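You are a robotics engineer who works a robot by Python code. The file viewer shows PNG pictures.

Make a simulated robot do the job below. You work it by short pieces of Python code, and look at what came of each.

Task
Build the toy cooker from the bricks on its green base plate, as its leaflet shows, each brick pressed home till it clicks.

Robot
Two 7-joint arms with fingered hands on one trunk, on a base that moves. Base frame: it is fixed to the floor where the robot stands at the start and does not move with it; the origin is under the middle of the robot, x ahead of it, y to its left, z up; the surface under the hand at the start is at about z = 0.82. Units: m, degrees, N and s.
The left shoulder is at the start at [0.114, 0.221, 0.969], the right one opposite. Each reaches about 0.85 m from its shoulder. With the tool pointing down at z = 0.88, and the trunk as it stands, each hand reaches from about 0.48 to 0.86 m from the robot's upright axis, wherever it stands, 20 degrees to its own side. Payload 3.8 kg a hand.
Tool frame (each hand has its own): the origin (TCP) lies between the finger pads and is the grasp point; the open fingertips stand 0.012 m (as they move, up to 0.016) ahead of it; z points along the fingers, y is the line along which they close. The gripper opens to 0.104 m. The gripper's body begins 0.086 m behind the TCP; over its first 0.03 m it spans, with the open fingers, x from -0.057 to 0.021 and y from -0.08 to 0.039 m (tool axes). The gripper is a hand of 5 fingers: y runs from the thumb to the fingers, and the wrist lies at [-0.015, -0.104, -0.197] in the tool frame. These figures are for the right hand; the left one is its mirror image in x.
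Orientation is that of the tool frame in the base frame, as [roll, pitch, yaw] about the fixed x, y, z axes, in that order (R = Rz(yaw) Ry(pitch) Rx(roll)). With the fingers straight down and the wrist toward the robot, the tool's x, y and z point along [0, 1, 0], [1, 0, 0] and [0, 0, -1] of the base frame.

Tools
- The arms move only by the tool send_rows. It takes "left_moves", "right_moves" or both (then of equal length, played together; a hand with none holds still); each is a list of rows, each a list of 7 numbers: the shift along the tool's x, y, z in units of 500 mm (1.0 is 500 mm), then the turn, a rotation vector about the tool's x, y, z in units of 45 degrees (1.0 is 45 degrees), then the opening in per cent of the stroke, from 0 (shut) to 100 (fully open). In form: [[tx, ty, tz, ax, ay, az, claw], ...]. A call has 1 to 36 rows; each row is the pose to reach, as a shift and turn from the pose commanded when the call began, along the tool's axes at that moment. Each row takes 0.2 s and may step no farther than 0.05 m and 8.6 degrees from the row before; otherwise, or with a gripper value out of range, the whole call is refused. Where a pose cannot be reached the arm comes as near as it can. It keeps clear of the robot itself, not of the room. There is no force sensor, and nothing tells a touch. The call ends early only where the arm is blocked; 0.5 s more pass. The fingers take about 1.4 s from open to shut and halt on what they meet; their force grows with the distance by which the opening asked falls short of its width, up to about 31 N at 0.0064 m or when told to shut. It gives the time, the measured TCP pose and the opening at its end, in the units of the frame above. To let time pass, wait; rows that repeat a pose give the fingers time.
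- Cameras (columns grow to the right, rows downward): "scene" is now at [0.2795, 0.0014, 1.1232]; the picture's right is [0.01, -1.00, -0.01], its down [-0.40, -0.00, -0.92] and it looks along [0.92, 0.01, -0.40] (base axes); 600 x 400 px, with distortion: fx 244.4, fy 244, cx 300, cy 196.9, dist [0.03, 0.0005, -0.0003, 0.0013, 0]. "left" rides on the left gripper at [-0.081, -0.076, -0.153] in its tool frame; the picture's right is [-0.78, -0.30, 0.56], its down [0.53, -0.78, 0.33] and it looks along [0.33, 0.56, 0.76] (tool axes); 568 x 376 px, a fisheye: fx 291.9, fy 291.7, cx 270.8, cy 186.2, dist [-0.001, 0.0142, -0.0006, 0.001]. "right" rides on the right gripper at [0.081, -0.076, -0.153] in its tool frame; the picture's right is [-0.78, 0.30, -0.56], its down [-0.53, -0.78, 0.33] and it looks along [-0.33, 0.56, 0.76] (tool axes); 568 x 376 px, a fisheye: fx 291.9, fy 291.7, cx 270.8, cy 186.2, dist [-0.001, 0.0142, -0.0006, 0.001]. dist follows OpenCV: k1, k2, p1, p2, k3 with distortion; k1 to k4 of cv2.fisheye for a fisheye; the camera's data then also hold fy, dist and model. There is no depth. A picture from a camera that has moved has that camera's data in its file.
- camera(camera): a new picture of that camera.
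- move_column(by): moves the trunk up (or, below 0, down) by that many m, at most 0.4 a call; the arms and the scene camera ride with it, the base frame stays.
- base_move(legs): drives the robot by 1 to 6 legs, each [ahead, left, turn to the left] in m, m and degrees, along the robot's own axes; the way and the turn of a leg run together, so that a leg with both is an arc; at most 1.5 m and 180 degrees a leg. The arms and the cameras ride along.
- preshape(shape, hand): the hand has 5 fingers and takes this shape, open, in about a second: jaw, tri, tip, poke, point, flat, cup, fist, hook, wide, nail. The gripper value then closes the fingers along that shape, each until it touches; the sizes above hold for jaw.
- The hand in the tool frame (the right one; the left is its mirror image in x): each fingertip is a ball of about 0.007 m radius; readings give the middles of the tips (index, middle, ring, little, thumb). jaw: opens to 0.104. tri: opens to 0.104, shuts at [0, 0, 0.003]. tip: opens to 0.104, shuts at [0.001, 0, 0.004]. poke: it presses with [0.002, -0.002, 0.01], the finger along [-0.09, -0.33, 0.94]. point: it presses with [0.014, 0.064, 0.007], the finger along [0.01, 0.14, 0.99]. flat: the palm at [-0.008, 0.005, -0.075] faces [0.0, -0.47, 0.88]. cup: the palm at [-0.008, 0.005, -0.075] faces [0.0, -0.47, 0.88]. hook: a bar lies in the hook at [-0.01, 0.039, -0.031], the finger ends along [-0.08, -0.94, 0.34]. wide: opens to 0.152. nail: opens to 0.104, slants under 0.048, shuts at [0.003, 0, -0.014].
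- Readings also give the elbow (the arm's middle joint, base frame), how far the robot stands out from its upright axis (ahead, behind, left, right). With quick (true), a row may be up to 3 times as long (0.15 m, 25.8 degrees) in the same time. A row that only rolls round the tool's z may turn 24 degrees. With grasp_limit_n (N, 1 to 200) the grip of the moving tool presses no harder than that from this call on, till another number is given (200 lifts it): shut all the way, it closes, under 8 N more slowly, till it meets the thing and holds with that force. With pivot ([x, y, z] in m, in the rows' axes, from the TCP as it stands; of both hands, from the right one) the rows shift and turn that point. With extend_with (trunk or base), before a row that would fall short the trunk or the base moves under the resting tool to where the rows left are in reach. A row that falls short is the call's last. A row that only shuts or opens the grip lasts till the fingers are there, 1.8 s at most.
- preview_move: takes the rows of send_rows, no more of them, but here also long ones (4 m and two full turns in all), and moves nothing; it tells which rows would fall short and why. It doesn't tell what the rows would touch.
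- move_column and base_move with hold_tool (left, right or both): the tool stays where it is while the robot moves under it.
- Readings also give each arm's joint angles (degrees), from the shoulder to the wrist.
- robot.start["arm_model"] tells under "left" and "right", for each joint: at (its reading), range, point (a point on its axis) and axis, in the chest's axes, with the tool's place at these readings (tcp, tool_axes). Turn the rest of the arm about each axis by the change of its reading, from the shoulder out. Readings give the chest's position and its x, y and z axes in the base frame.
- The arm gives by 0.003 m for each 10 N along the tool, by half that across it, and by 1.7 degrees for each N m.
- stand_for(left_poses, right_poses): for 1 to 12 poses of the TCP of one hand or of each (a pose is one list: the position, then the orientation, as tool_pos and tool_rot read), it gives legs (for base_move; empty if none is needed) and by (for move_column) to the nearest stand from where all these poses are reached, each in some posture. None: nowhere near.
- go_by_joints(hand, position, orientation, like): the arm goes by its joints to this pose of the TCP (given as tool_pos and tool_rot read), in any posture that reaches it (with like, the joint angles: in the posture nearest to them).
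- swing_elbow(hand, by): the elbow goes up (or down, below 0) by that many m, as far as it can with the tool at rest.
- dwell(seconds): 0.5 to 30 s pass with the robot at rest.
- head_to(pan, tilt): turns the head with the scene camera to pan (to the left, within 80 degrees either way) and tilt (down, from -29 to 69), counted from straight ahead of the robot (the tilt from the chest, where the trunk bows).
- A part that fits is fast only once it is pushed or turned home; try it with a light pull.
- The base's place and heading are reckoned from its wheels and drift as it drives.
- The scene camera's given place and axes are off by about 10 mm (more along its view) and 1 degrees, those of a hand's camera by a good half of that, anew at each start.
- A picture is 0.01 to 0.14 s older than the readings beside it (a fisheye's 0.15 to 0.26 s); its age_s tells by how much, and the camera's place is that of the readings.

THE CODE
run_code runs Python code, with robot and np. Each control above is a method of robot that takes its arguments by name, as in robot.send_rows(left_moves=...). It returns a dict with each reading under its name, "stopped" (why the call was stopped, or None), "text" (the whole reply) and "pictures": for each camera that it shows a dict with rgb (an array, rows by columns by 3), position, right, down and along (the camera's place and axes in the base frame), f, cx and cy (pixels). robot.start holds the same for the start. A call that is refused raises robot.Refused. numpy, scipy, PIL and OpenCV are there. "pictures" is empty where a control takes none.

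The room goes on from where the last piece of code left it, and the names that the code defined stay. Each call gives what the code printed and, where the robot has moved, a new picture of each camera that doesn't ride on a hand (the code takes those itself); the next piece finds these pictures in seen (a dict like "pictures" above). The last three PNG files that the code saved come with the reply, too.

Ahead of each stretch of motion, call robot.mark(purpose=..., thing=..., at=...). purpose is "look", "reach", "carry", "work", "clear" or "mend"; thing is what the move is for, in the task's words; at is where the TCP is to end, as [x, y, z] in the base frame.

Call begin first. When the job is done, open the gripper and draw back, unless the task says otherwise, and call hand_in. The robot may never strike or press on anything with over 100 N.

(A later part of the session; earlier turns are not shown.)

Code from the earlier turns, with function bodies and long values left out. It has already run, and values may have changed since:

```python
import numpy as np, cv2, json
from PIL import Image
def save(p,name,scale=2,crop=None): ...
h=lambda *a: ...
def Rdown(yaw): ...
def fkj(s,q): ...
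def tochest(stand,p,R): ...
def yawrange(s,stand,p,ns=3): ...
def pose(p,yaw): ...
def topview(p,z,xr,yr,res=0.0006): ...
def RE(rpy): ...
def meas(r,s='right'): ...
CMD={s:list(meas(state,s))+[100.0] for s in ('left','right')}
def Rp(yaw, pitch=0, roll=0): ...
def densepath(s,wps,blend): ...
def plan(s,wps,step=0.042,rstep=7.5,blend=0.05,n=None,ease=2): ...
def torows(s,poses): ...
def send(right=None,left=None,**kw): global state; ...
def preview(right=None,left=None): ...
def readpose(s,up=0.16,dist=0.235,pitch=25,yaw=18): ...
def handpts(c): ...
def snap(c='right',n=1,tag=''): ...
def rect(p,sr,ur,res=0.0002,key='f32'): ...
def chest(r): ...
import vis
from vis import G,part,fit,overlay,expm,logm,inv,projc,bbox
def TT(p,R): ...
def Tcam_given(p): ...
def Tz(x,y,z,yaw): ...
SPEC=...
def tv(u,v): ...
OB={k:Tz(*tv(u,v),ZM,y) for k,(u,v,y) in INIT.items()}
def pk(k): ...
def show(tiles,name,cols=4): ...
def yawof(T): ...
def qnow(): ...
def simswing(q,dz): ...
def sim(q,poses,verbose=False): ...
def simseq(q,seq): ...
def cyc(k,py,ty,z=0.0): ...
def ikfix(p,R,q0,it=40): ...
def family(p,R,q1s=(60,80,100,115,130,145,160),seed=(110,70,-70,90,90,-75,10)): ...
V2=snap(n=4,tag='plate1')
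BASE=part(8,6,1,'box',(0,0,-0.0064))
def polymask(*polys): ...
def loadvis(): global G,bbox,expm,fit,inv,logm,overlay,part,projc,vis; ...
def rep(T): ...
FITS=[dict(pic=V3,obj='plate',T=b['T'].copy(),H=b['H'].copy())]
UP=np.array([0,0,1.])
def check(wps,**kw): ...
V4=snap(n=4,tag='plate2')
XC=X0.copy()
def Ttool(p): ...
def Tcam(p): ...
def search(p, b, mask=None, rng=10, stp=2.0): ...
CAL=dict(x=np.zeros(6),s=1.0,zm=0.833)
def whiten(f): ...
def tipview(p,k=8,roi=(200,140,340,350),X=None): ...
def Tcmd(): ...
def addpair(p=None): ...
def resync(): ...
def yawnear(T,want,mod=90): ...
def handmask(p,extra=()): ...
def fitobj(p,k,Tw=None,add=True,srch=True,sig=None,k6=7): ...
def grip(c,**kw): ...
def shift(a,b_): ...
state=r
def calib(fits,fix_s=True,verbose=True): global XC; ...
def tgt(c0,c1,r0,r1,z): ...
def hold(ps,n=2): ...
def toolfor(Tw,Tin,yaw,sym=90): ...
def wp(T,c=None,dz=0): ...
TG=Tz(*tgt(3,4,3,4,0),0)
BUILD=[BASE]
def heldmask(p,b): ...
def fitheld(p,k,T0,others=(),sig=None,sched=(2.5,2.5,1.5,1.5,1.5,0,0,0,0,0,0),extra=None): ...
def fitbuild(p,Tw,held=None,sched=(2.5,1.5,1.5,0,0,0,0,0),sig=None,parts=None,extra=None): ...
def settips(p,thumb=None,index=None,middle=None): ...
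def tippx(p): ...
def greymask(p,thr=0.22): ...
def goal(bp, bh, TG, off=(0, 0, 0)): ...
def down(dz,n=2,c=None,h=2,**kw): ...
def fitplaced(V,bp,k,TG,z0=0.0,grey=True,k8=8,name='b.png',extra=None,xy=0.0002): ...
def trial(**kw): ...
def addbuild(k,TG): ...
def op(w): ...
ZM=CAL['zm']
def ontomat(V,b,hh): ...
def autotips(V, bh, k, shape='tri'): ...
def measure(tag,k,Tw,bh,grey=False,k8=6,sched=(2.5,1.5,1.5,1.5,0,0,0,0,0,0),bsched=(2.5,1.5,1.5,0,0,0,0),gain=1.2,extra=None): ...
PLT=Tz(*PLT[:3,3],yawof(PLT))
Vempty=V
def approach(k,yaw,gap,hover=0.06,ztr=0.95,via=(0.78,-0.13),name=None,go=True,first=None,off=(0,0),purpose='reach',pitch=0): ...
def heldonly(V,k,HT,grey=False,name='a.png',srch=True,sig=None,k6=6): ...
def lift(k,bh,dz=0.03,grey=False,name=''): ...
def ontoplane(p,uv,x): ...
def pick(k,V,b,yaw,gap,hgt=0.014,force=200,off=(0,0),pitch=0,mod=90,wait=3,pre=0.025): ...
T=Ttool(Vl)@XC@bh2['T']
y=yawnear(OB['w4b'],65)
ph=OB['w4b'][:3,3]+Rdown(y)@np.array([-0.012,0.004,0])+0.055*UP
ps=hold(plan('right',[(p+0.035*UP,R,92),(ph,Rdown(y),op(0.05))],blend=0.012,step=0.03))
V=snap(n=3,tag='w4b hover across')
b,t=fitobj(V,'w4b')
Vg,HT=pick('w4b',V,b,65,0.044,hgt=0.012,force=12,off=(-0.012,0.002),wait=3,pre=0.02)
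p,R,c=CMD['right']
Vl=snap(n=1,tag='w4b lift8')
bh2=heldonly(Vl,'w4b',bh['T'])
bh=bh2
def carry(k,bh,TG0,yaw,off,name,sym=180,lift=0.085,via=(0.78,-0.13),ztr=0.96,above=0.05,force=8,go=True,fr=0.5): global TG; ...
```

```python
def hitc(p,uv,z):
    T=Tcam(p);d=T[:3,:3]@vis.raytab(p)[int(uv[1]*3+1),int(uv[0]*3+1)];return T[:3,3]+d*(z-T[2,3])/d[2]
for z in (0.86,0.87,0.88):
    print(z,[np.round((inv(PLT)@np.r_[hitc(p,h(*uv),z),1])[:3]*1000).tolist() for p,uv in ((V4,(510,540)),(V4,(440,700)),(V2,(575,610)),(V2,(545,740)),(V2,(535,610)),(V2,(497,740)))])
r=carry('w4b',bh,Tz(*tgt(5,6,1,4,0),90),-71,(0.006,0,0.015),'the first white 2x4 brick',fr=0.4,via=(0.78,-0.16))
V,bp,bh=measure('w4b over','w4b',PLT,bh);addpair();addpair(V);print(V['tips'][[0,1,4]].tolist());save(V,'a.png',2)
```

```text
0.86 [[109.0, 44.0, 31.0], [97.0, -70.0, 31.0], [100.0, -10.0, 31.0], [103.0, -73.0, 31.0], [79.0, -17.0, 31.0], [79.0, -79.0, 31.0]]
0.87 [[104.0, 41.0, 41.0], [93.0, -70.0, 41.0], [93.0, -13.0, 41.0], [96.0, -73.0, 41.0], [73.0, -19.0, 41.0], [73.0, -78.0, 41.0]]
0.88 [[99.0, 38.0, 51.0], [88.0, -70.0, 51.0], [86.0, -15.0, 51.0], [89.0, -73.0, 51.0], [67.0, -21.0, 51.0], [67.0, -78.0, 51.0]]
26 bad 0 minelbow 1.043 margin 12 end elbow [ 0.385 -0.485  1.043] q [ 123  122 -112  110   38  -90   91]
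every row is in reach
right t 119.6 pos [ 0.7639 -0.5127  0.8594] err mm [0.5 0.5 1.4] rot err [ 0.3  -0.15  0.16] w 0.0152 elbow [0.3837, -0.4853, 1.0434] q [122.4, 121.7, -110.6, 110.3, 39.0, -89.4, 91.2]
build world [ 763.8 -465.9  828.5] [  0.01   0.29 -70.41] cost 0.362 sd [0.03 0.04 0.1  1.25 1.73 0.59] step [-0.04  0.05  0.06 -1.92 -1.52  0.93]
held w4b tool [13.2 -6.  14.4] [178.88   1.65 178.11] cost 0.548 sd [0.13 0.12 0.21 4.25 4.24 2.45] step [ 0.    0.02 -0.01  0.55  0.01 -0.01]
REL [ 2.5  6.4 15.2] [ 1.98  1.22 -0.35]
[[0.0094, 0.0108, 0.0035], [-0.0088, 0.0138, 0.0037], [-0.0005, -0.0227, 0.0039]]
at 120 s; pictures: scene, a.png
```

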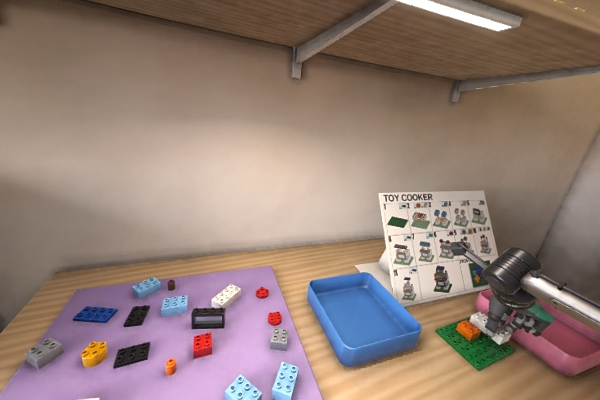

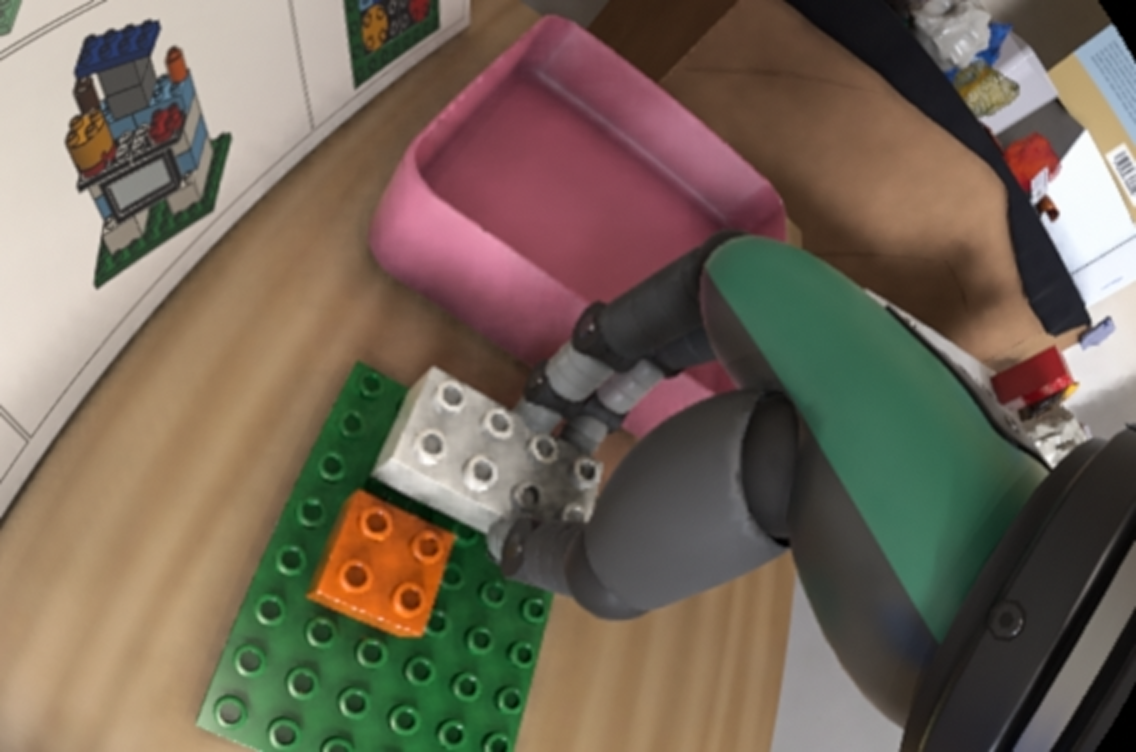

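```python
bp,o1,mk1=fitbuild(V,Tcam(V)@bp['T'],bh,sched=(1.5,0,0,0,0,0))
bb,_,_=fitbuild(V,Tcam(V)@bp['T'],bh,sched=(0,0,0,0),parts=[BASE],extra=cv2.dilate((V['f32'][...,0]>V['f32'][...,1]*1.6).astype(np.uint8),np.ones((5,5),np.uint8))>0)
fitplaced(V,bb,'orange',Tz(*tgt(3,4,3,4,0),0),0.0,name='a.png');fitplaced(V,bb,'orange',Tz(*tgt(3,4,3,4,0),0),0.0,name='a.png',xy=0.003)
FITS.append(dict(pic=V,obj='plate2',T=bp['T'].copy(),H=bp['H'].copy()))
b_,o_,m_=fitbuild(Vempty,PLT,None,sched=(1.5,0,0,0,0));FITS.append(dict(pic=Vempty,obj='plate2',T=b_['T'].copy(),H=b_['H'].copy()))
for fs in (False,True): O_,dp=calib(FITS,fix_s=fs)
print(np.round(np.array(dp)*1000,1))
print('REL',rep(inv(bp['T']@TG)@bh['T']))
```

```text
build world [ 763.8 -466.   828.3] [ -0.09   0.3  -70.35] cost 0.357 sd [0.03 0.04 0.09 1.22 1.74 0.58] step [-0.    0.    0.    0.01  0.01  0.01]
build world [ 763.7 -465.9  828.2] [ -0.09  -0.11 -70.33] cost 0.333 sd [0.03 0.04 0.1  1.96 2.6  0.62] step [-0.   -0.   -0.    0.02 -0.03 -0.03]
PLACED orange [0.3 0.1 0.5] [-0.34 -0.2  -0.  ] cost 0.408 sd [0.1  0.13 0.25 5.37 5.11 2.3 ]
PLACED orange [0.3 0.1 0.5] [-0.3  -0.36  0.01] cost 0.408 sd [0.12 0.18 0.29 6.77 5.77 2.68]
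build world [ 761.6 -468.3  829.4] [  0.07  -0.32 -70.71] cost 0.443 sd [0.12 0.11 0.15 2.11 2.02 1.14] step [-0.03 -0.    0.02 -0.31  0.09  0.19]
X [  72.7  -75.2 -145.5] [ 24.08  33.16 159.19] d [  3.1   6.1   9.2   7.  -11.5   4.5] sd [0.5 0.7 1.  3.2 2.1 3.6] scale 0.9915 +- 0.0038 zm 0.8325 +- 0.0011 chi2 96 n 182
X [  73.5  -75.3 -146.3] [ 24.07  33.17 159.34] d [  2.9   5.5   8.3   5.4 -10.4   6.4] sd [0.5 0.6 0.9 3.1 2.1 3.5] scale 1.0000 +- 0.0000 zm 0.8316 +- 0.0010 chi2 101 n 182
[[-0.2 -0.3  0.1 -0.2 -0.2 -0.1]
 [-0.4  0.  -0.1 -1.3 -1.8  0.1]
 [ 0.2  0.1 -1.  -1.3  2.4  0.5]
 [ 1.2 -0.1 -3.5  4.3  0.2  0.6]
 [-0.5 -0.9 -5.6  0.8 -1.2 -0.2]
 [-0.2  0.  -0.1  0.2  0.1 -0.1]
 [ 0.6  0.1  0.3 -0.8  0.7  0.1]
 [-0.  -0.   0.1 -0.3 -0.1 -0. ]
 [ 0.1  0.5 -0.3 -0.9  0.4  0.1]
 [ 0.3  0.1  0.1  1.  -1.2  0.3]
 [ 0.   0.   0.4  0.7 -0.3 -0. ]
 [ 0.   0.   0.6 -0.2  0.4 -0. ]
 [-0.8  0.7 -0.5 -0.8 -0.1  0.2]
 [ 0.6  0.4  0.3 -0.2  1.1 -0.7]]
REL [ 2.5  6.4 15.4] [ 1.99  1.33 -0.4 ]
at 120 s; pictures: a.png
```

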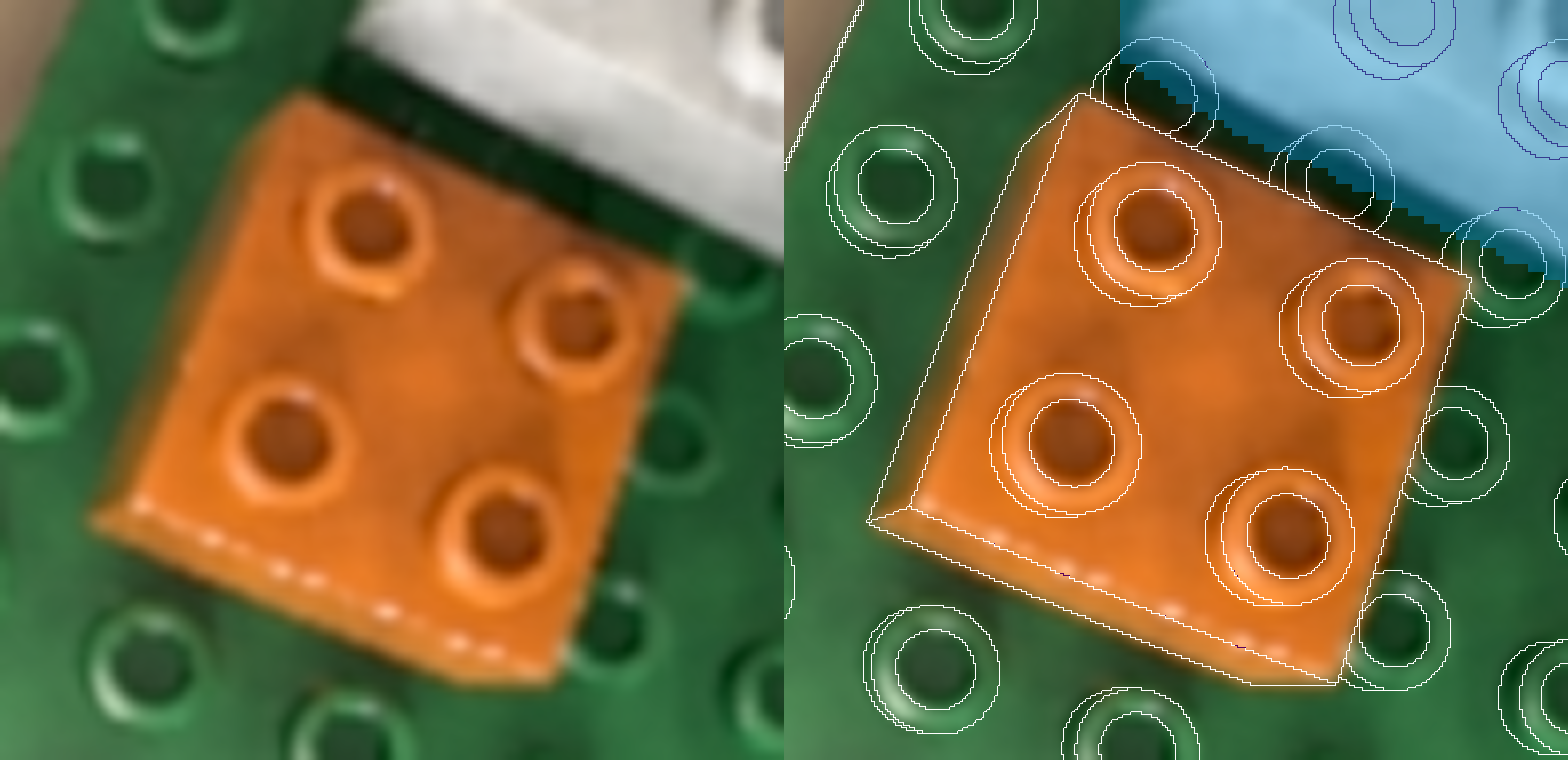

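```python
s=open('vis.py').read()
s=s.replace("def dims(q): return q['nx']*G['P']/2-G['gap'],q['ny']*G['P']/2-G['gap'],q['h']*G['hp']","def dims(q): g=q.get('gap',G['gap']); return q['nx']*G['P']/2-g,q['ny']*G['P']/2-g,q['h']*G['hp']")
open('vis.py','w').write(s);Gold=dict(G);loadvis();G.update(Gold)
ZM=CAL['zm'];OB.update({k:v for k,v in O_.items() if k in SPEC and k!='w4b'})
def gapscan(V,k,T,mk,others=(),gaps=(0.0003,0.0001,-0.0001,-0.0003,-0.0005),ref=None):
    roi=bbox(V,T,pk(k),10)
    for g in gaps:
        ps=pk(k);ps[0]['gap']=g;b=dict(T=T.copy(),parts=ps,sig=[0.004]*3+[0.15]*3)
        o=fit(V,[b]+[dict(x,free=False) for x in others],mk,sched=(0,)*5,margin=6,roi=roi)
        print('gap %.1f cost %.4f'%(g*1000,o['cost']),rep((ref if ref is not None else Tcam(V))@b['T']))
gapscan(V,'w4b',bh['T'],heldmask(V,bh),[bp],ref=inv(bp['T']@TG))
f=[f for f in FITS if f['obj']=='w4b'][-1];gapscan(f['pic'],'w4b',f['T'],handmask(f['pic']))
f=[f for f in FITS if f['obj']=='w4c'][-1];gapscan(f['pic'],'w4c',f['T'],handmask(f['pic']))
f=[f for f in FITS if f['obj']=='lb3'][-1];gapscan(f['pic'],'lb3',f['T'],handmask(f['pic']))
im,ov=overlay(V,[bp,bh],(170,170,320,300),6,heldmask(V,bh),1.1);Image.fromarray(ov).save('a.png')
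```

```text
gap 0.3 cost 0.5484 [ 2.1  5.9 16. ] [ 1.9   1.75 -0.31]
gap 0.1 cost 0.5468 [ 2.5  6.4 15.4] [ 2.03  1.35 -0.39]
gap -0.1 cost 0.5509 [ 2.9  6.9 14.6] [ 2.24  0.96 -0.48]
gap -0.3 cost 0.5621 [ 3.3  7.3 13.9] [ 2.41  0.57 -0.57]
gap -0.5 cost 0.5844 [ 3.7  7.8 13.3] [ 2.5   0.18 -0.69]
gap 0.3 cost 0.3903 [713.4  55.4 834.3] [  0.29   0.12 -25.19]
gap 0.1 cost 0.3820 [713.8  55.4 833.4] [ -0.09  -0.23 -25.34]
gap -0.1 cost 0.3952 [714.2  55.4 832.6] [ -0.61  -0.53 -25.47]
gap -0.3 cost 0.4164 [714.6  55.3 831.9] [ -1.16  -0.88 -25.63]
gap -0.5 cost 0.4479 [715.   55.2 831.1] [ -1.77  -1.18 -25.76]
gap 0.3 cost 0.3006 [851.5  95.7 833.5] [  0.07   0.2  -31.84]
gap 0.1 cost 0.2868 [852.4  95.2 832.3] [ -0.13  -0.06 -31.9 ]
gap -0.1 cost 0.2803 [853.5  94.7 830.9] [ -0.27  -0.36 -31.97]
gap -0.3 cost 0.2842 [854.5  94.2 829.6] [ -0.54  -0.66 -32.03]
gap -0.5 cost 0.2981 [855.6  93.8 828.3] [ -0.76  -0.92 -32.06]
gap 0.3 cost 0.3261 [824.5 199.8 832.7] [ -0.55  -0.04 106.09]
gap 0.1 cost 0.3226 [824.9 200.1 832. ] [ -0.62  -0.21 106.18]
gap -0.1 cost 0.3347 [825.4 200.4 831.3] [ -0.65  -0.34 106.21]
gap -0.3 cost 0.3543 [825.8 200.7 830.5] [ -0.72  -0.47 106.26]
gap -0.5 cost 0.3819 [826.2 201.  829.9] [ -0.69  -0.7  106.33]
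at 120 s; pictures: a.png
```

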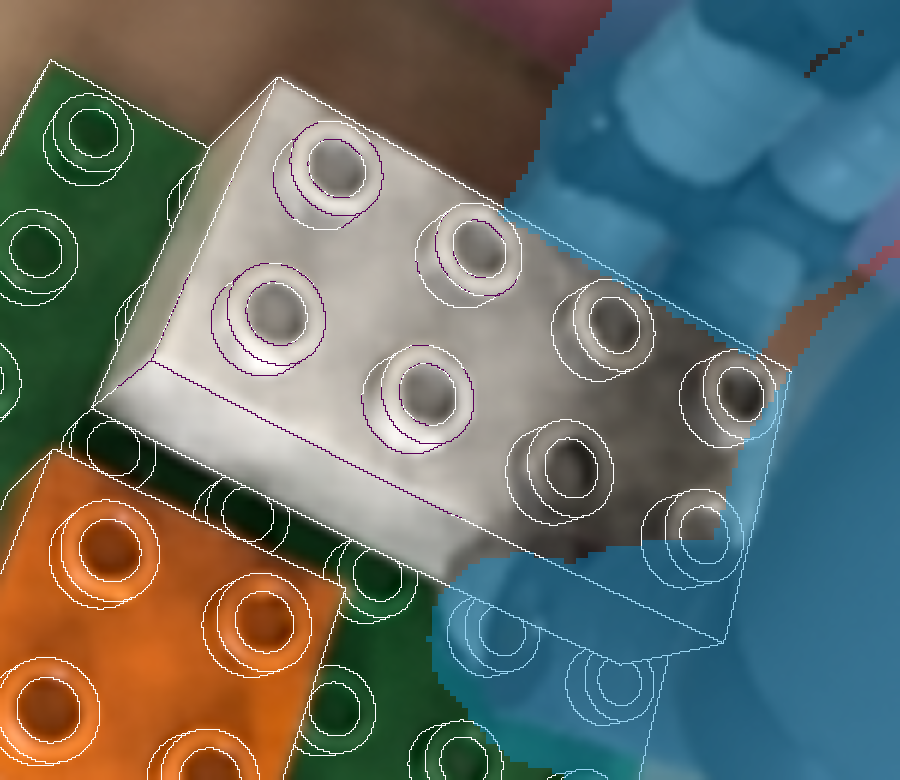

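```python
def align(V,bp,bh,z=0.0048,side=(0,0),zpre=0.007):
    Tg=goal(bp,bh,TG,(0,0,z));Tp=goal(bp,bh,TG,(side[0],side[1],zpre));Tw=Tcam(V)@bp['T'];c=CMD['right'][2]
    ps=plan('right',[wp(Tp,c)],step=0.006,rstep=3,ease=1)+[(Tg[:3,3],Tg[:3,:3],c)]
    send(hold(ps));return Tw
Tw=align(V,bp,bh,z=0.0050,side=(0.0008,0))
V,bp,bh=measure('w4b aligned','w4b',Tw,bh)
```

```text
right t 120.9 pos [ 0.7651 -0.5067  0.8482] err mm [0.9 0.1 0.4] rot err [ 0.1   0.01 -0.19] w 0.0155 elbow [0.394, -0.4848, 1.046] q [122.3, 120.0, -111.8, 108.6, 41.1, -89.4, 91.1]
build world [ 764.  -467.2  826.2] [  0.03   0.21 -70.3 ] cost 0.334 sd [0.02 0.04 0.08 1.08 1.52 0.53] step [-0.    0.    0.    0.    0.01  0.  ]
held w4b tool [12.7 -5.2 15.5] [179.02   1.54 177.81] cost 0.580 sd [0.16 0.24 0.27 6.63 4.74 2.67] step [-0.   -0.    0.01 -0.02 -0.08  0.07]
REL [-0.4  0.9  5.5] [ 0.24 -0.23  0.08]
at 121 s; pictures: scene
```

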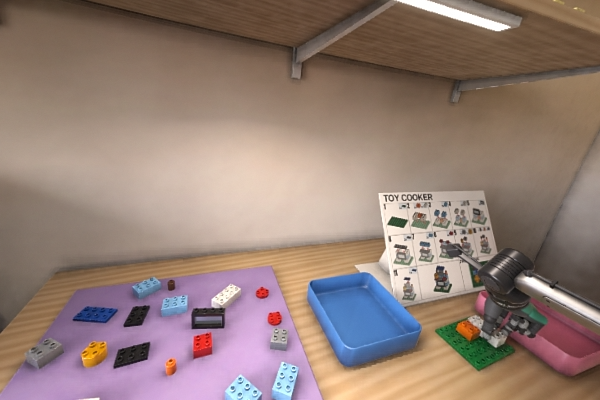

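```python
def seat(V,bp,bh,z=0.0005,zpre=None):
    rel=inv(bp['T']@TG)@bh['T'];zpre=rel[2,3] if zpre is None else zpre
    Tg=goal(bp,bh,TG,(0,0,z));Tw=Tcam(V)@bp['T'];c=CMD['right'][2]
    send(hold([(Tg[:3,3]+UP*(zz-z),Tg[:3,:3],c) for zz in (zpre,zpre,(zpre+z)/2,z)]));return Tw
_measure=measure
def measure(tag,k,Tw,bh,k8=5,**kw): return _measure(tag,k,Tw,bh,k8=k8,**kw)
robot.mark(purpose='work',thing='press the white 2x4 brick onto its studs',at=[float(x) for x in CMD['right'][0]-0.005*UP])
Tw=seat(V,bp,bh)
V,bp,bh=measure('w4b seated','w4b',Tw,bh)
```

```text
right t 122.2 pos [ 0.7644 -0.5053  0.8454] err mm [1.  0.8 2.7] rot err [-0.24 -0.08 -0.01] w 0.0183 elbow [0.3926, -0.4842, 1.0468] q [122.1, 120.0, -112.2, 108.7, 40.8, -89.0, 91.7]
build world [ 764.2 -467.3  826. ] [ -0.02   0.2  -70.1 ] cost 0.333 sd [0.02 0.04 0.08 1.08 1.48 0.52] step [-0.    0.    0.    0.07  0.01 -0.01]
held w4b tool [12.2 -5.1 14.1] [177.92   1.67 176.53] cost 0.574 sd [0.16 0.23 0.26 6.27 4.76 2.75] step [-0.   -0.   -0.   -0.11  0.17 -0.05]
REL [0.7 0.6 4.2] [-0.72 -0.15  1.12]
at 122 s; pictures: scene, b.png
```

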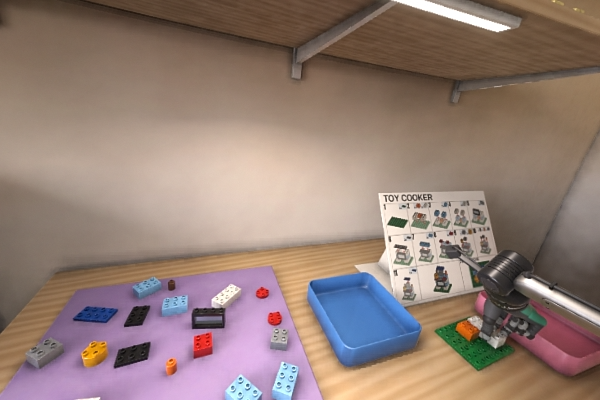

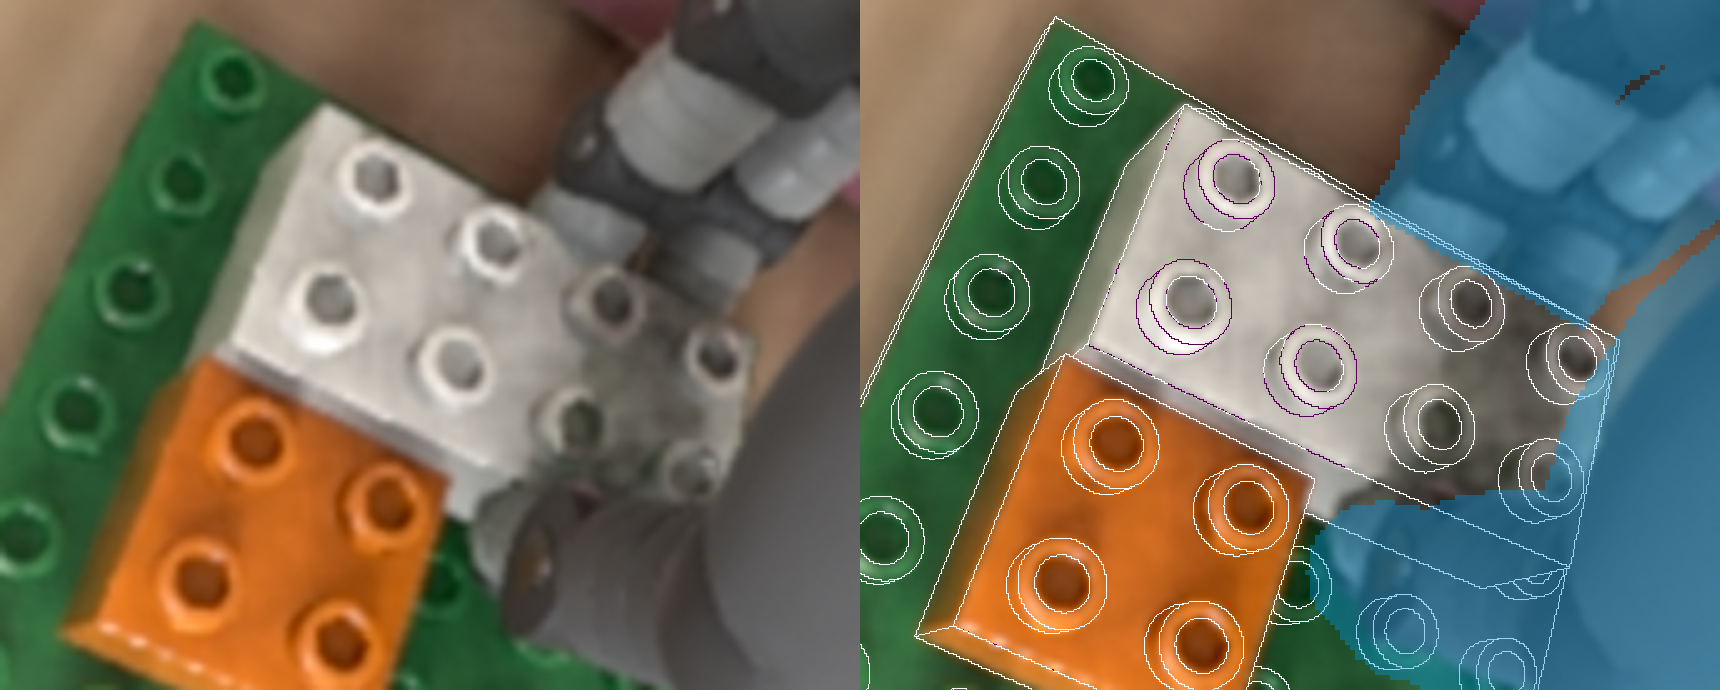

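```python
def reseat(V,bp,bh,dfl,push=0.003,clear=0.0003):
    rel=inv(bp['T']@TG)@bh['T'];Tw=Tcam(V)@bp['T'];p,R,c=CMD['right']
    Tg=goal(bp,bh,TG,(0,0,rel[2,3]+dfl+clear))
    send(hold([(p+UP*(dfl+clear),R,c),wp(Tg,c),wp(Tg,c),wp(Tg,c,-push/2),wp(Tg,c,-push-clear)]));return Tw
Tw=reseat(V,bp,bh,0.0022)
V,bp,bh=measure('w4b seated2','w4b',Tw,bh)
```

```text
right t 123.7 pos [ 0.7642 -0.5024  0.8453] err mm [0.6 2.6 3.4] rot err [ 0.34 -0.23  0.21] w 0.0178 elbow [0.3926, -0.4842, 1.0468] q [121.9, 120.0, -112.5, 109.2, 40.5, -89.2, 93.4]
build world [ 763.7 -465.9  827.3] [ -0.01   0.32 -70.68] cost 0.351 sd [0.02 0.04 0.08 1.09 1.55 0.53] step [-0.    0.   -0.    0.02  0.03  0.02]
held w4b tool [12.3 -5.1 14.3] [178.24   1.6  177.43] cost 0.588 sd [0.17 0.26 0.28 6.61 4.9  2.9 ] step [ 0.01 -0.   -0.   -0.13 -0.19 -0.13]
REL [0.1 0.5 3.3] [-0.06  0.43 -0.09]
at 124 s; pictures: scene, b.png
```

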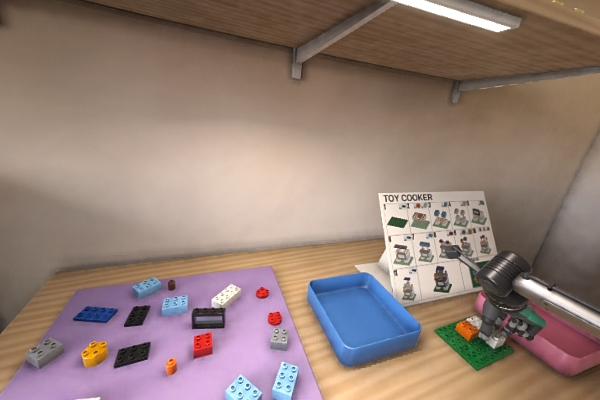

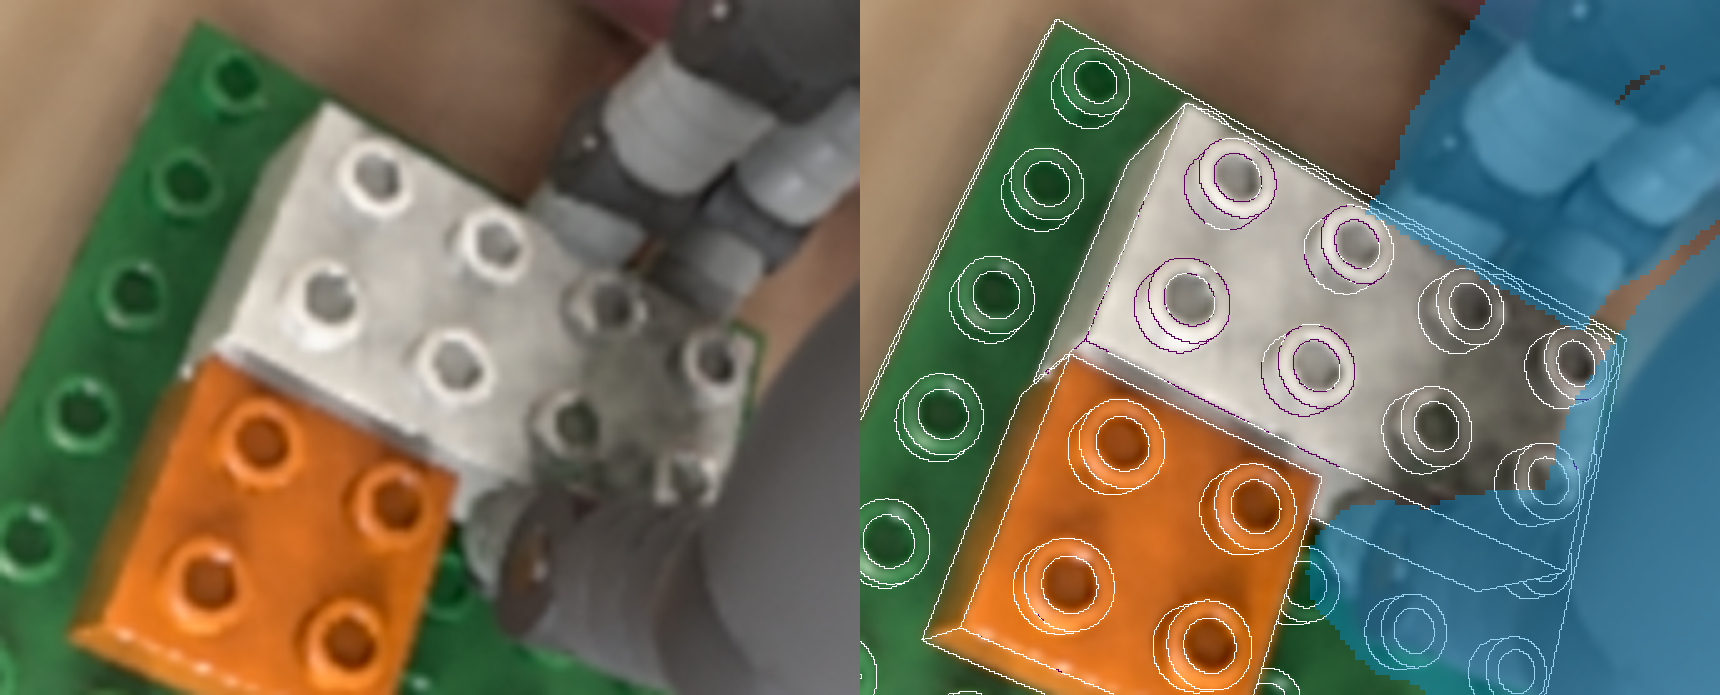

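```python
Tw=Tcam(V)@bp['T']
r=down(0.006,n=3)
V,bp,bh=measure('w4b pressed','w4b',Tw,bh);print(V['tips'][[0,1,4]].tolist())
```

```text
right t 124.8 pos [ 0.7649 -0.5032  0.8432] err mm [1.3 1.8 7.3] rot err [ 0.3  -0.45  0.2 ] w 0.0182 elbow [0.3926, -0.4842, 1.0468] q [121.8, 120.0, -112.8, 109.0, 40.5, -88.6, 93.7]
build world [ 763.8 -464.1  827.3] [  0.03   0.28 -70.81] cost 0.305 sd [0.02 0.03 0.08 1.05 1.4  0.5 ] step [-0.    0.    0.01  0.08 -0.01  0.02]
held w4b tool [12.4 -4.7 13.2] [178.9    0.07 177.32] cost 0.529 sd [0.17 0.26 0.28 6.42 4.89 2.96] step [ 0.   -0.    0.    0.15 -0.13 -0.09]
REL [0.1 0.8 2.4] [0.66 2.14 0.11]
[[0.009, 0.0127, 0.0053], [-0.0091, 0.0144, 0.0034], [-0.0002, -0.0219, 0.0025]]
at 125 s; pictures: scene, b.png
```

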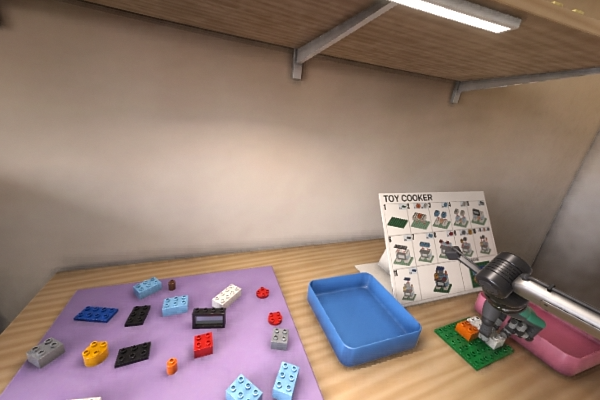

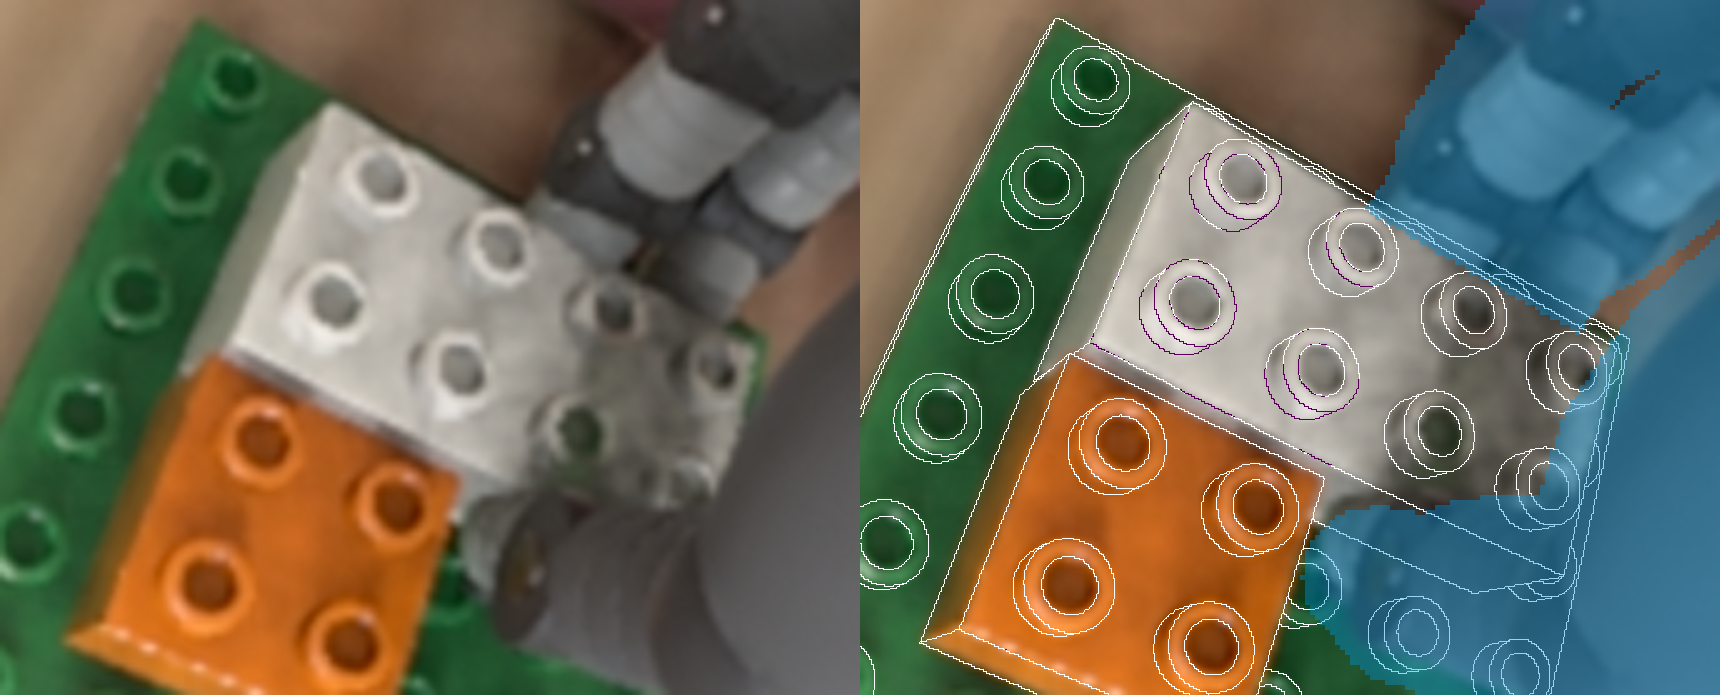

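```python
def flat(T): return Tz(*T[:3,3],yawof(T))
def plate_cmdframe(V,bp):
    # plate pose in the frame of the commands: measured tool pose, offset by the usual tracking error
    return flat(Tcam(V)@bp['T'])
CONT=0.0091   # TCP above the stud tops when the closed fingertips bear
def presspose(pt,yaw,pitch=5):
    return (PLT@np.r_[pt[0],pt[1],pt[2]+0.0042+CONT,1])[:3],Rp(yawof(PLT)+90+yaw,pitch)
def release_and_press(pt,yaw,F,gap=0.043,name='',hi=0.004,clear=0.008):
    p,R,c=CMD['right'];dfl=max(meas(state)[0][2]-p[2]-0.001,0)
    pc,Rr_=presspose(pt,yaw);p1=p+UP*dfl;c1=op(gap)
    robot.mark(purpose='work',thing='press '+name+' home from above',at=[float(x) for x in pc])
    rows=[(p+UP*dfl*0.6,R,c),(p1,R,c),(p1,R,c1)]
    keep=CMD['right'];CMD['right']=[p1,R,c1];zt=pc[2]+clear+hi
    rows+=plan('right',[(np.r_[p1[:2],zt],R,c1)],step=0.014,ease=1)
    CMD['right']=[np.r_[p1[:2],zt],R,c1];rows+=plan('right',[(np.r_[pc[:2],zt],Rr_,3)],step=0.012,rstep=4,ease=0,n=3);CMD['right']=keep
    rows+=[(pc+UP*z,Rr_,3) for z in (hi+0.004,hi,0,-0.00015*F,-0.0003*F)]
    return send(hold(rows),grasp_limit_n=200)
def next_press(pt,yaw,F,hi=0.001):
    p,R,c=CMD['right'];pc,Rr_=presspose(pt,yaw);zm=meas(state)[0][2];zt=max(zm,pc[2])+0.008+hi
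    rows=[(np.r_[p[:2],zm-0.002],R,c),(np.r_[p[:2],zt],R,c)];keep=CMD['right'];CMD['right']=[np.r_[p[:2],zt],R,c]
    rows+=plan('right',[(np.r_[pc[:2],zt],Rr_,c)],step=0.02,ease=1);CMD['right']=keep
    rows+=[(pc+UP*z,Rr_,c) for z in (hi+0.004,0,-0.00015*F,-0.0003*F)]
    return send(hold(rows))
def inspect_(k,TG,z0=0.001,grey=False,tag='',xy=0.0002,k8=5,extra=None):
    global PLT
    V=snap(n=3,tag=k+' '+tag);hb=dict(T=inv(Tcam(V))@PLT@TG,parts=pk(k))
    bp,o1,mk1=fitbuild(V,PLT,hb,sched=(2.5,2.5,1.5,1.5,0,0,0,0),extra=extra);PLT=flat(Tcam(V)@bp['T'])
    b=fitplaced(V,bp,k,TG,z0,grey=grey,k8=k8,xy=xy,extra=extra);rel=inv(bp['T']@TG)@b['T'];hx,hy,_=vis.dims(pk(k)[0])
    cs=np.array([[x,y,0,1] for x in(-hx,hx) for y in(-hy,hy)]);print('corner gaps mm',[(np.round((TG@c)[:2]*1000).tolist(),round((rel@c)[2]*1000,1)) for c in cs])
    return V,bp,b
PLT=flat(Tcam(V)@bp['T']);print(rep(PLT))
r=release_and_press(tgt(5,6,3,4,3),-90,40,name='the white 2x4 brick')
V,bp,b=inspect_('w4b',TG,tag='top1')
```

```text
[ 763.8 -464.1  827.3] [  0.     0.   -70.81]
right t 129.7 pos [ 0.7907 -0.4876  0.858 ] err mm [ 1.2  1.5 10.2] rot err [-0.12 -0.57  0.21] w 0.004 elbow [0.421, -0.4833, 1.0569] q [124.0, 113.6, -116.1, 107.2, 37.7, -91.0, 94.4]
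build world [ 761.3 -468.3  814.8] [  0.03  -0.24 -70.21] cost 0.708 sd [0.17 0.24 0.44 4.03 4.8  3.13] step [ 0.17 -0.27 -0.56 -0.09 -1.27 -1.23]
PLACED w4b [-0.5 -0.1  7.2] [ 1.28 -3.68 -0.17] cost 0.861 sd [ 0.19  0.19  0.87 18.86 11.43  4.68]
corner gaps mm [([16.0, 32.0], np.float64(4.8)), ([48.0, 32.0], np.float64(5.5)), ([16.0, -32.0], np.float64(8.9)), ([48.0, -32.0], np.float64(9.6))]
at 130 s; pictures: scene, b.png
```

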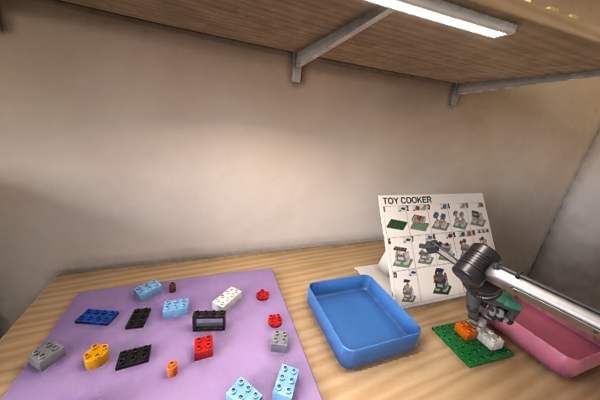

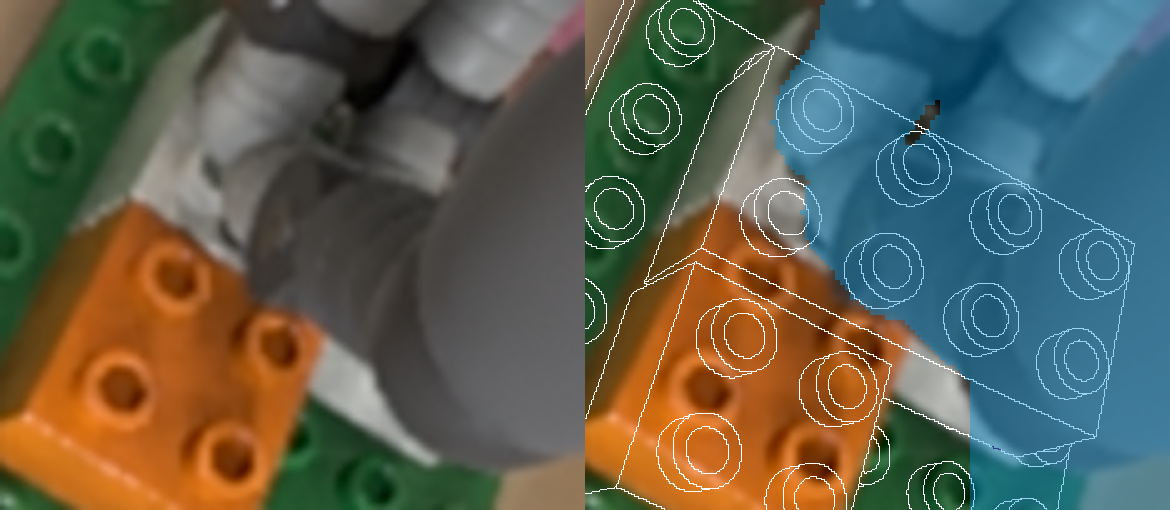

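```python
CHR=dict(green=(0.21,0.50),orange=(0.62,0.29),white=(0.35,0.34),lb=(0.26,0.34),black=(0.34,0.33),red=(0.70,0.16),yellow=(0.53,0.40),grey=(0.34,0.33),brown=(0.5,0.3),blue=(0.15,0.26),table=(0.44,0.33))
COL=dict(w4b='white',w4c='white',w3a='white',w3b='white',orange='orange',o11='orange',grey1='grey',grey2='grey',lb1='lb',lb2='lb',lb3='lb',lb4='lb',bk1='black',bk2='black',win='black',blue='blue',yel='yellow',rp1='red',rp2='red',brown='brown')
BUILD[0]['col']='green';BUILD[1]['col']='orange'
def mkpart(k,TG):
    nx,ny,hh,kind=SPEC[k]
    if abs(TG[0,0])<0.5:nx,ny=ny,nx
    return part(nx,ny,hh,kind,TG[:3,3],COL[k])
def addbuild(k,TG): BUILD.append(mkpart(k,TG))
def locate(V,Tw,parts,mask,rng=0.016,ra=10):
    T=inv(Tcam(V))@Tw;roi=bbox(V,T,parts,14);t,lab,_,_,_,D=vis.render(V,[dict(T=T,parts=parts)],roi)
    t=t[1::9,1::9].ravel();lab=lab[1::9,1::9].ravel();D=D[1::9,1::9].reshape(-1,3).astype(float)
    o=-T[:3,:3].T@T[:3,3];d=D@T[:3,:3];bg=~np.isfinite(t);t=np.where(bg,(-0.0064-o[2])/d[:,2],t);X=o+d*t[:,None]
    keep=~bg|((np.abs(X[:,0])<0.076)&(np.abs(X[:,1])<0.06));X=X[keep];lab=lab[keep]
    E=np.array([CHR['table'] if l==0 else CHR[parts[l//8-1]['col']] for l in lab])
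    im=cv2.GaussianBlur(V['f32'],(0,0),1.0)+4;ch=im[...,:2]/im.sum(2,keepdims=True)
    def score(dx,dy,a):
        Tn=T@Tz(dx,dy,0,a);uv=np.round(projc(V,X@Tn[:3,:3].T+Tn[:3,3])).astype(int);ok=(uv[:,0]>=0)&(uv[:,0]<568)&(uv[:,1]>=0)&(uv[:,1]<376)
        u=np.clip(uv[:,0],0,567);v=np.clip(uv[:,1],0,375);ok&=~mask[v,u]
        return np.minimum(np.linalg.norm(ch[v,u]-E,axis=1),0.16)[ok].mean()
    best=np.zeros(3)
    for st,sa,n,na in ((rng/4,ra/3,4,3),(rng/10,ra/8,2,2),(rng/25,ra/20,2,2)):
        c=[(score(*(best+[i*st,j*st,l*sa])),i,j,l) for i in range(-n,n+1) for j in range(-n,n+1) for l in range(-na,na+1)];m=min(c);best=best+[m[1]*st,m[2]*st,m[3]*sa]
    return Tw@Tz(best[0],best[1],0,best[2])
def inspect_(k,TG,z0=0.001,grey=False,tag='',xy=0.0002,k8=6,extra=None,V=None):
    global PLT
    V=snap(n=3,tag=k+' '+tag) if V is None else V
    Tw=locate(V,PLT,BUILD+[mkpart(k,TG)],heldmask(V,None));hb=dict(T=inv(Tcam(V))@Tw@TG,parts=pk(k))
    bp,o1,mk1=fitbuild(V,Tw,hb,sched=(2.5,1.5,1.5,0,0,0,0),extra=extra,sig=[0.004,0.004,0.002,0.006,0.006,0.05]);PLT=flat(Tcam(V)@bp['T'])
    b=fitplaced(V,bp,k,TG,z0,grey=grey,k8=k8,xy=xy,extra=extra);rel=inv(bp['T']@TG)@b['T'];hx,hy,_=vis.dims(pk(k)[0])
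    cs=np.array([[x,y,0,1] for x in(-hx,hx) for y in(-hy,hy)]);print('corner gaps mm',[(np.round((TG@c)[:2]*1000).tolist(),round(float((rel@c)[2])*1000,1)) for c in cs])
    return V,bp,b
PLT=Tz(0.7638,-0.4641,0.8273,-70.8)
V,bp,b=inspect_('w4b',TG,V=V);save(V,'a.png',2)
print('tool in plate',rep(inv(bp['T'])@inv(XC)))
```

```text
build world [ 767.5 -465.7  826.8] [ -0.07  -0.27 -77.  ] cost 0.280 sd [0.04 0.05 0.09 1.22 1.69 0.63] step [ 0.   -0.   -0.   -0.08 -0.05 -0.  ]
PLACED w4b [-0.1 -0.   2.2] [ 1.95 -1.48 -0.3 ] cost 0.410 sd [ 0.16  0.19  0.51 11.59  6.39  3.87]
corner gaps mm [([16.0, 32.0], 0.9), ([48.0, 32.0], 2.0), ([16.0, -32.0], 2.5), ([48.0, -32.0], 3.6)]
tool in plate [26.2 17.1 29.2] [174.88  -0.59  96.43]
at 130 s; pictures: b.png, a.png
```

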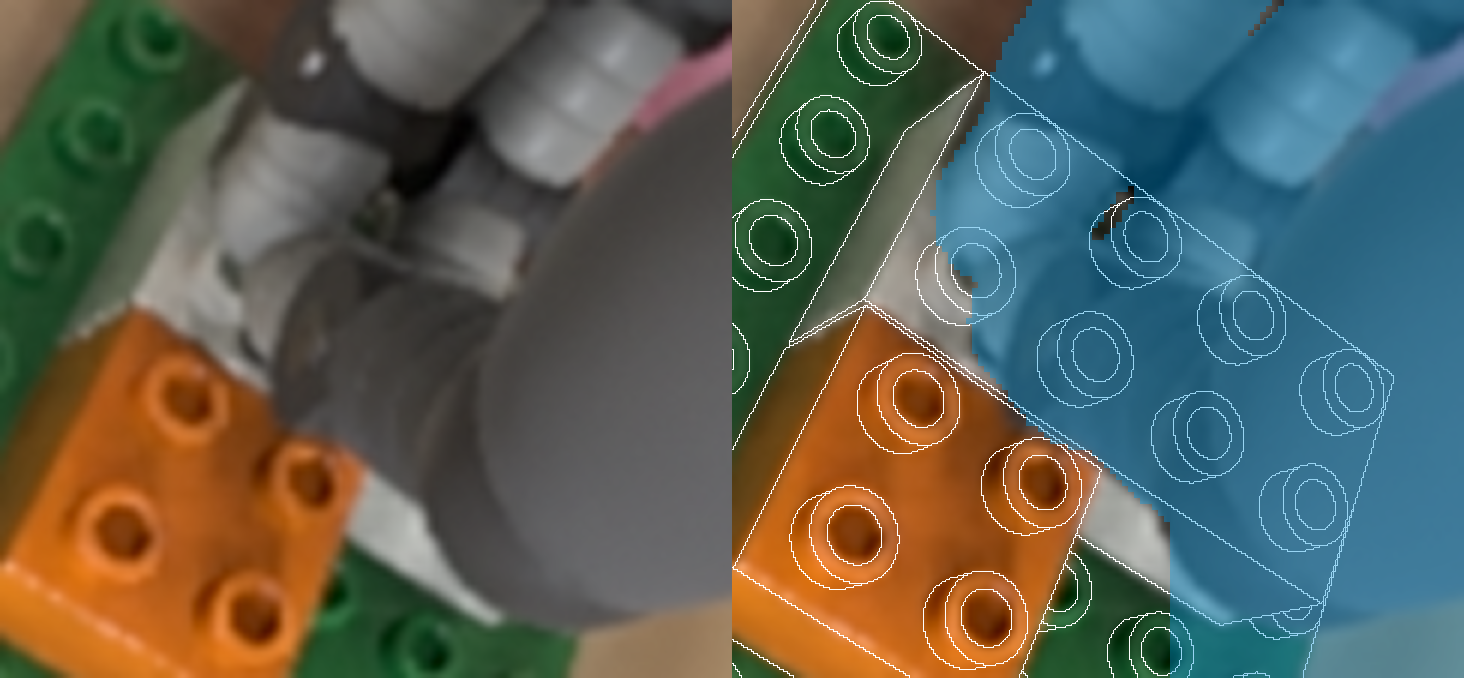

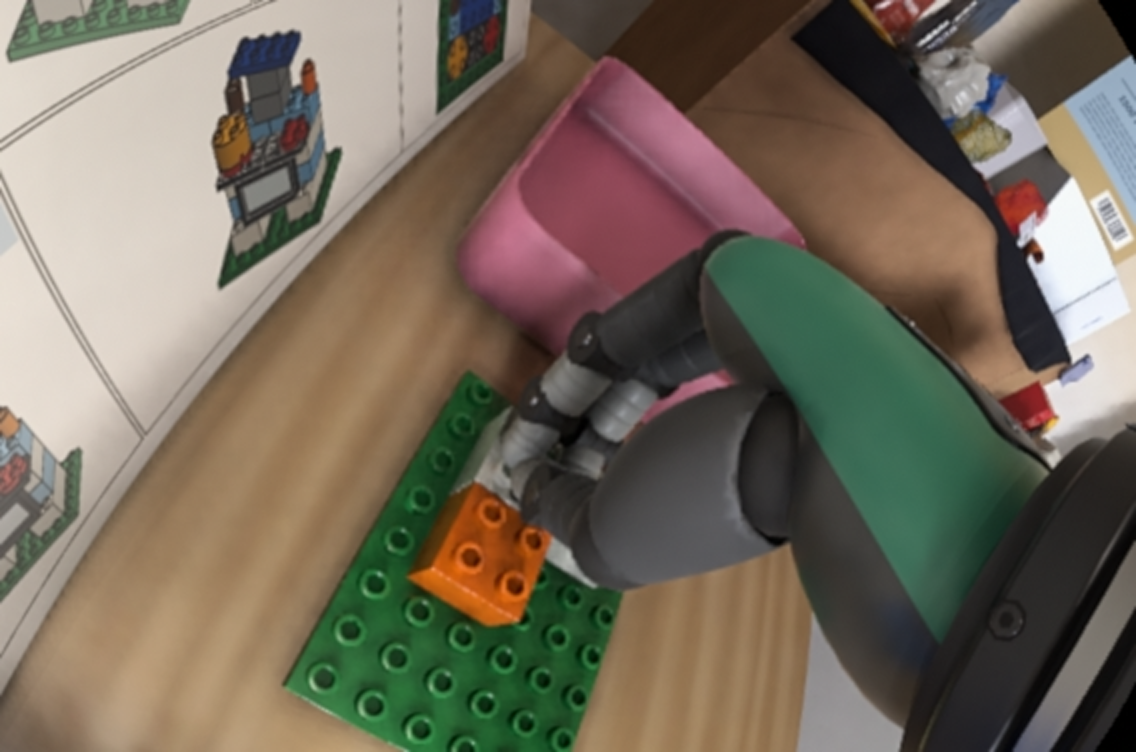

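```python
def liftoff(dz=0.022):
    p,R,c=CMD['right'];zm=meas(state)[0][2]
    return send(hold([(np.r_[p[:2],z],R,c) for z in ((p[2]+zm)/2,zm,zm+0.006,zm+dz-0.005,zm+dz)]))
print([np.abs(V['ims'][0]-x)[200:280,240:310].mean().round(1) for x in V['ims'][1:]])
r=liftoff(0.03)
V,bp,b=inspect_('w4b',TG,tag='look');print(V['tips'][[0,1,4]].tolist())
```

```text
[np.float32(2.1), np.float32(1.2)]
right t 131.4 pos [ 0.7888 -0.4883  0.8886] err mm [-0.7  0.8  0.6] rot err [-0.06 -0.13  0.01] w 0.0032 elbow [0.4221, -0.4816, 1.0604] q [123.9, 113.7, -110.7, 108.2, 39.4, -95.2, 90.7]
build world [ 767.3 -467.1  827.2] [ -0.     0.08 -77.32] cost 0.306 sd [0.05 0.07 0.14 1.64 2.19 0.81] step [-0.    0.    0.    0.02 -0.01 -0.01]
PLACED w4b [-0.   0.1  1.2] [ 0.16 -1.73  0.24] cost 0.434 sd [0.14 0.14 0.29 6.54 4.52 2.67]
corner gaps mm [([16.0, 32.0], 0.2), ([48.0, 32.0], 0.3), ([16.0, -32.0], 2.2), ([48.0, -32.0], 2.2)]
[[0.0085, 0.0092, 0.0045], [-0.0089, 0.0082, 0.004], [0.0, -0.0104, 0.0031]]
at 131 s; pictures: scene, b.png
```

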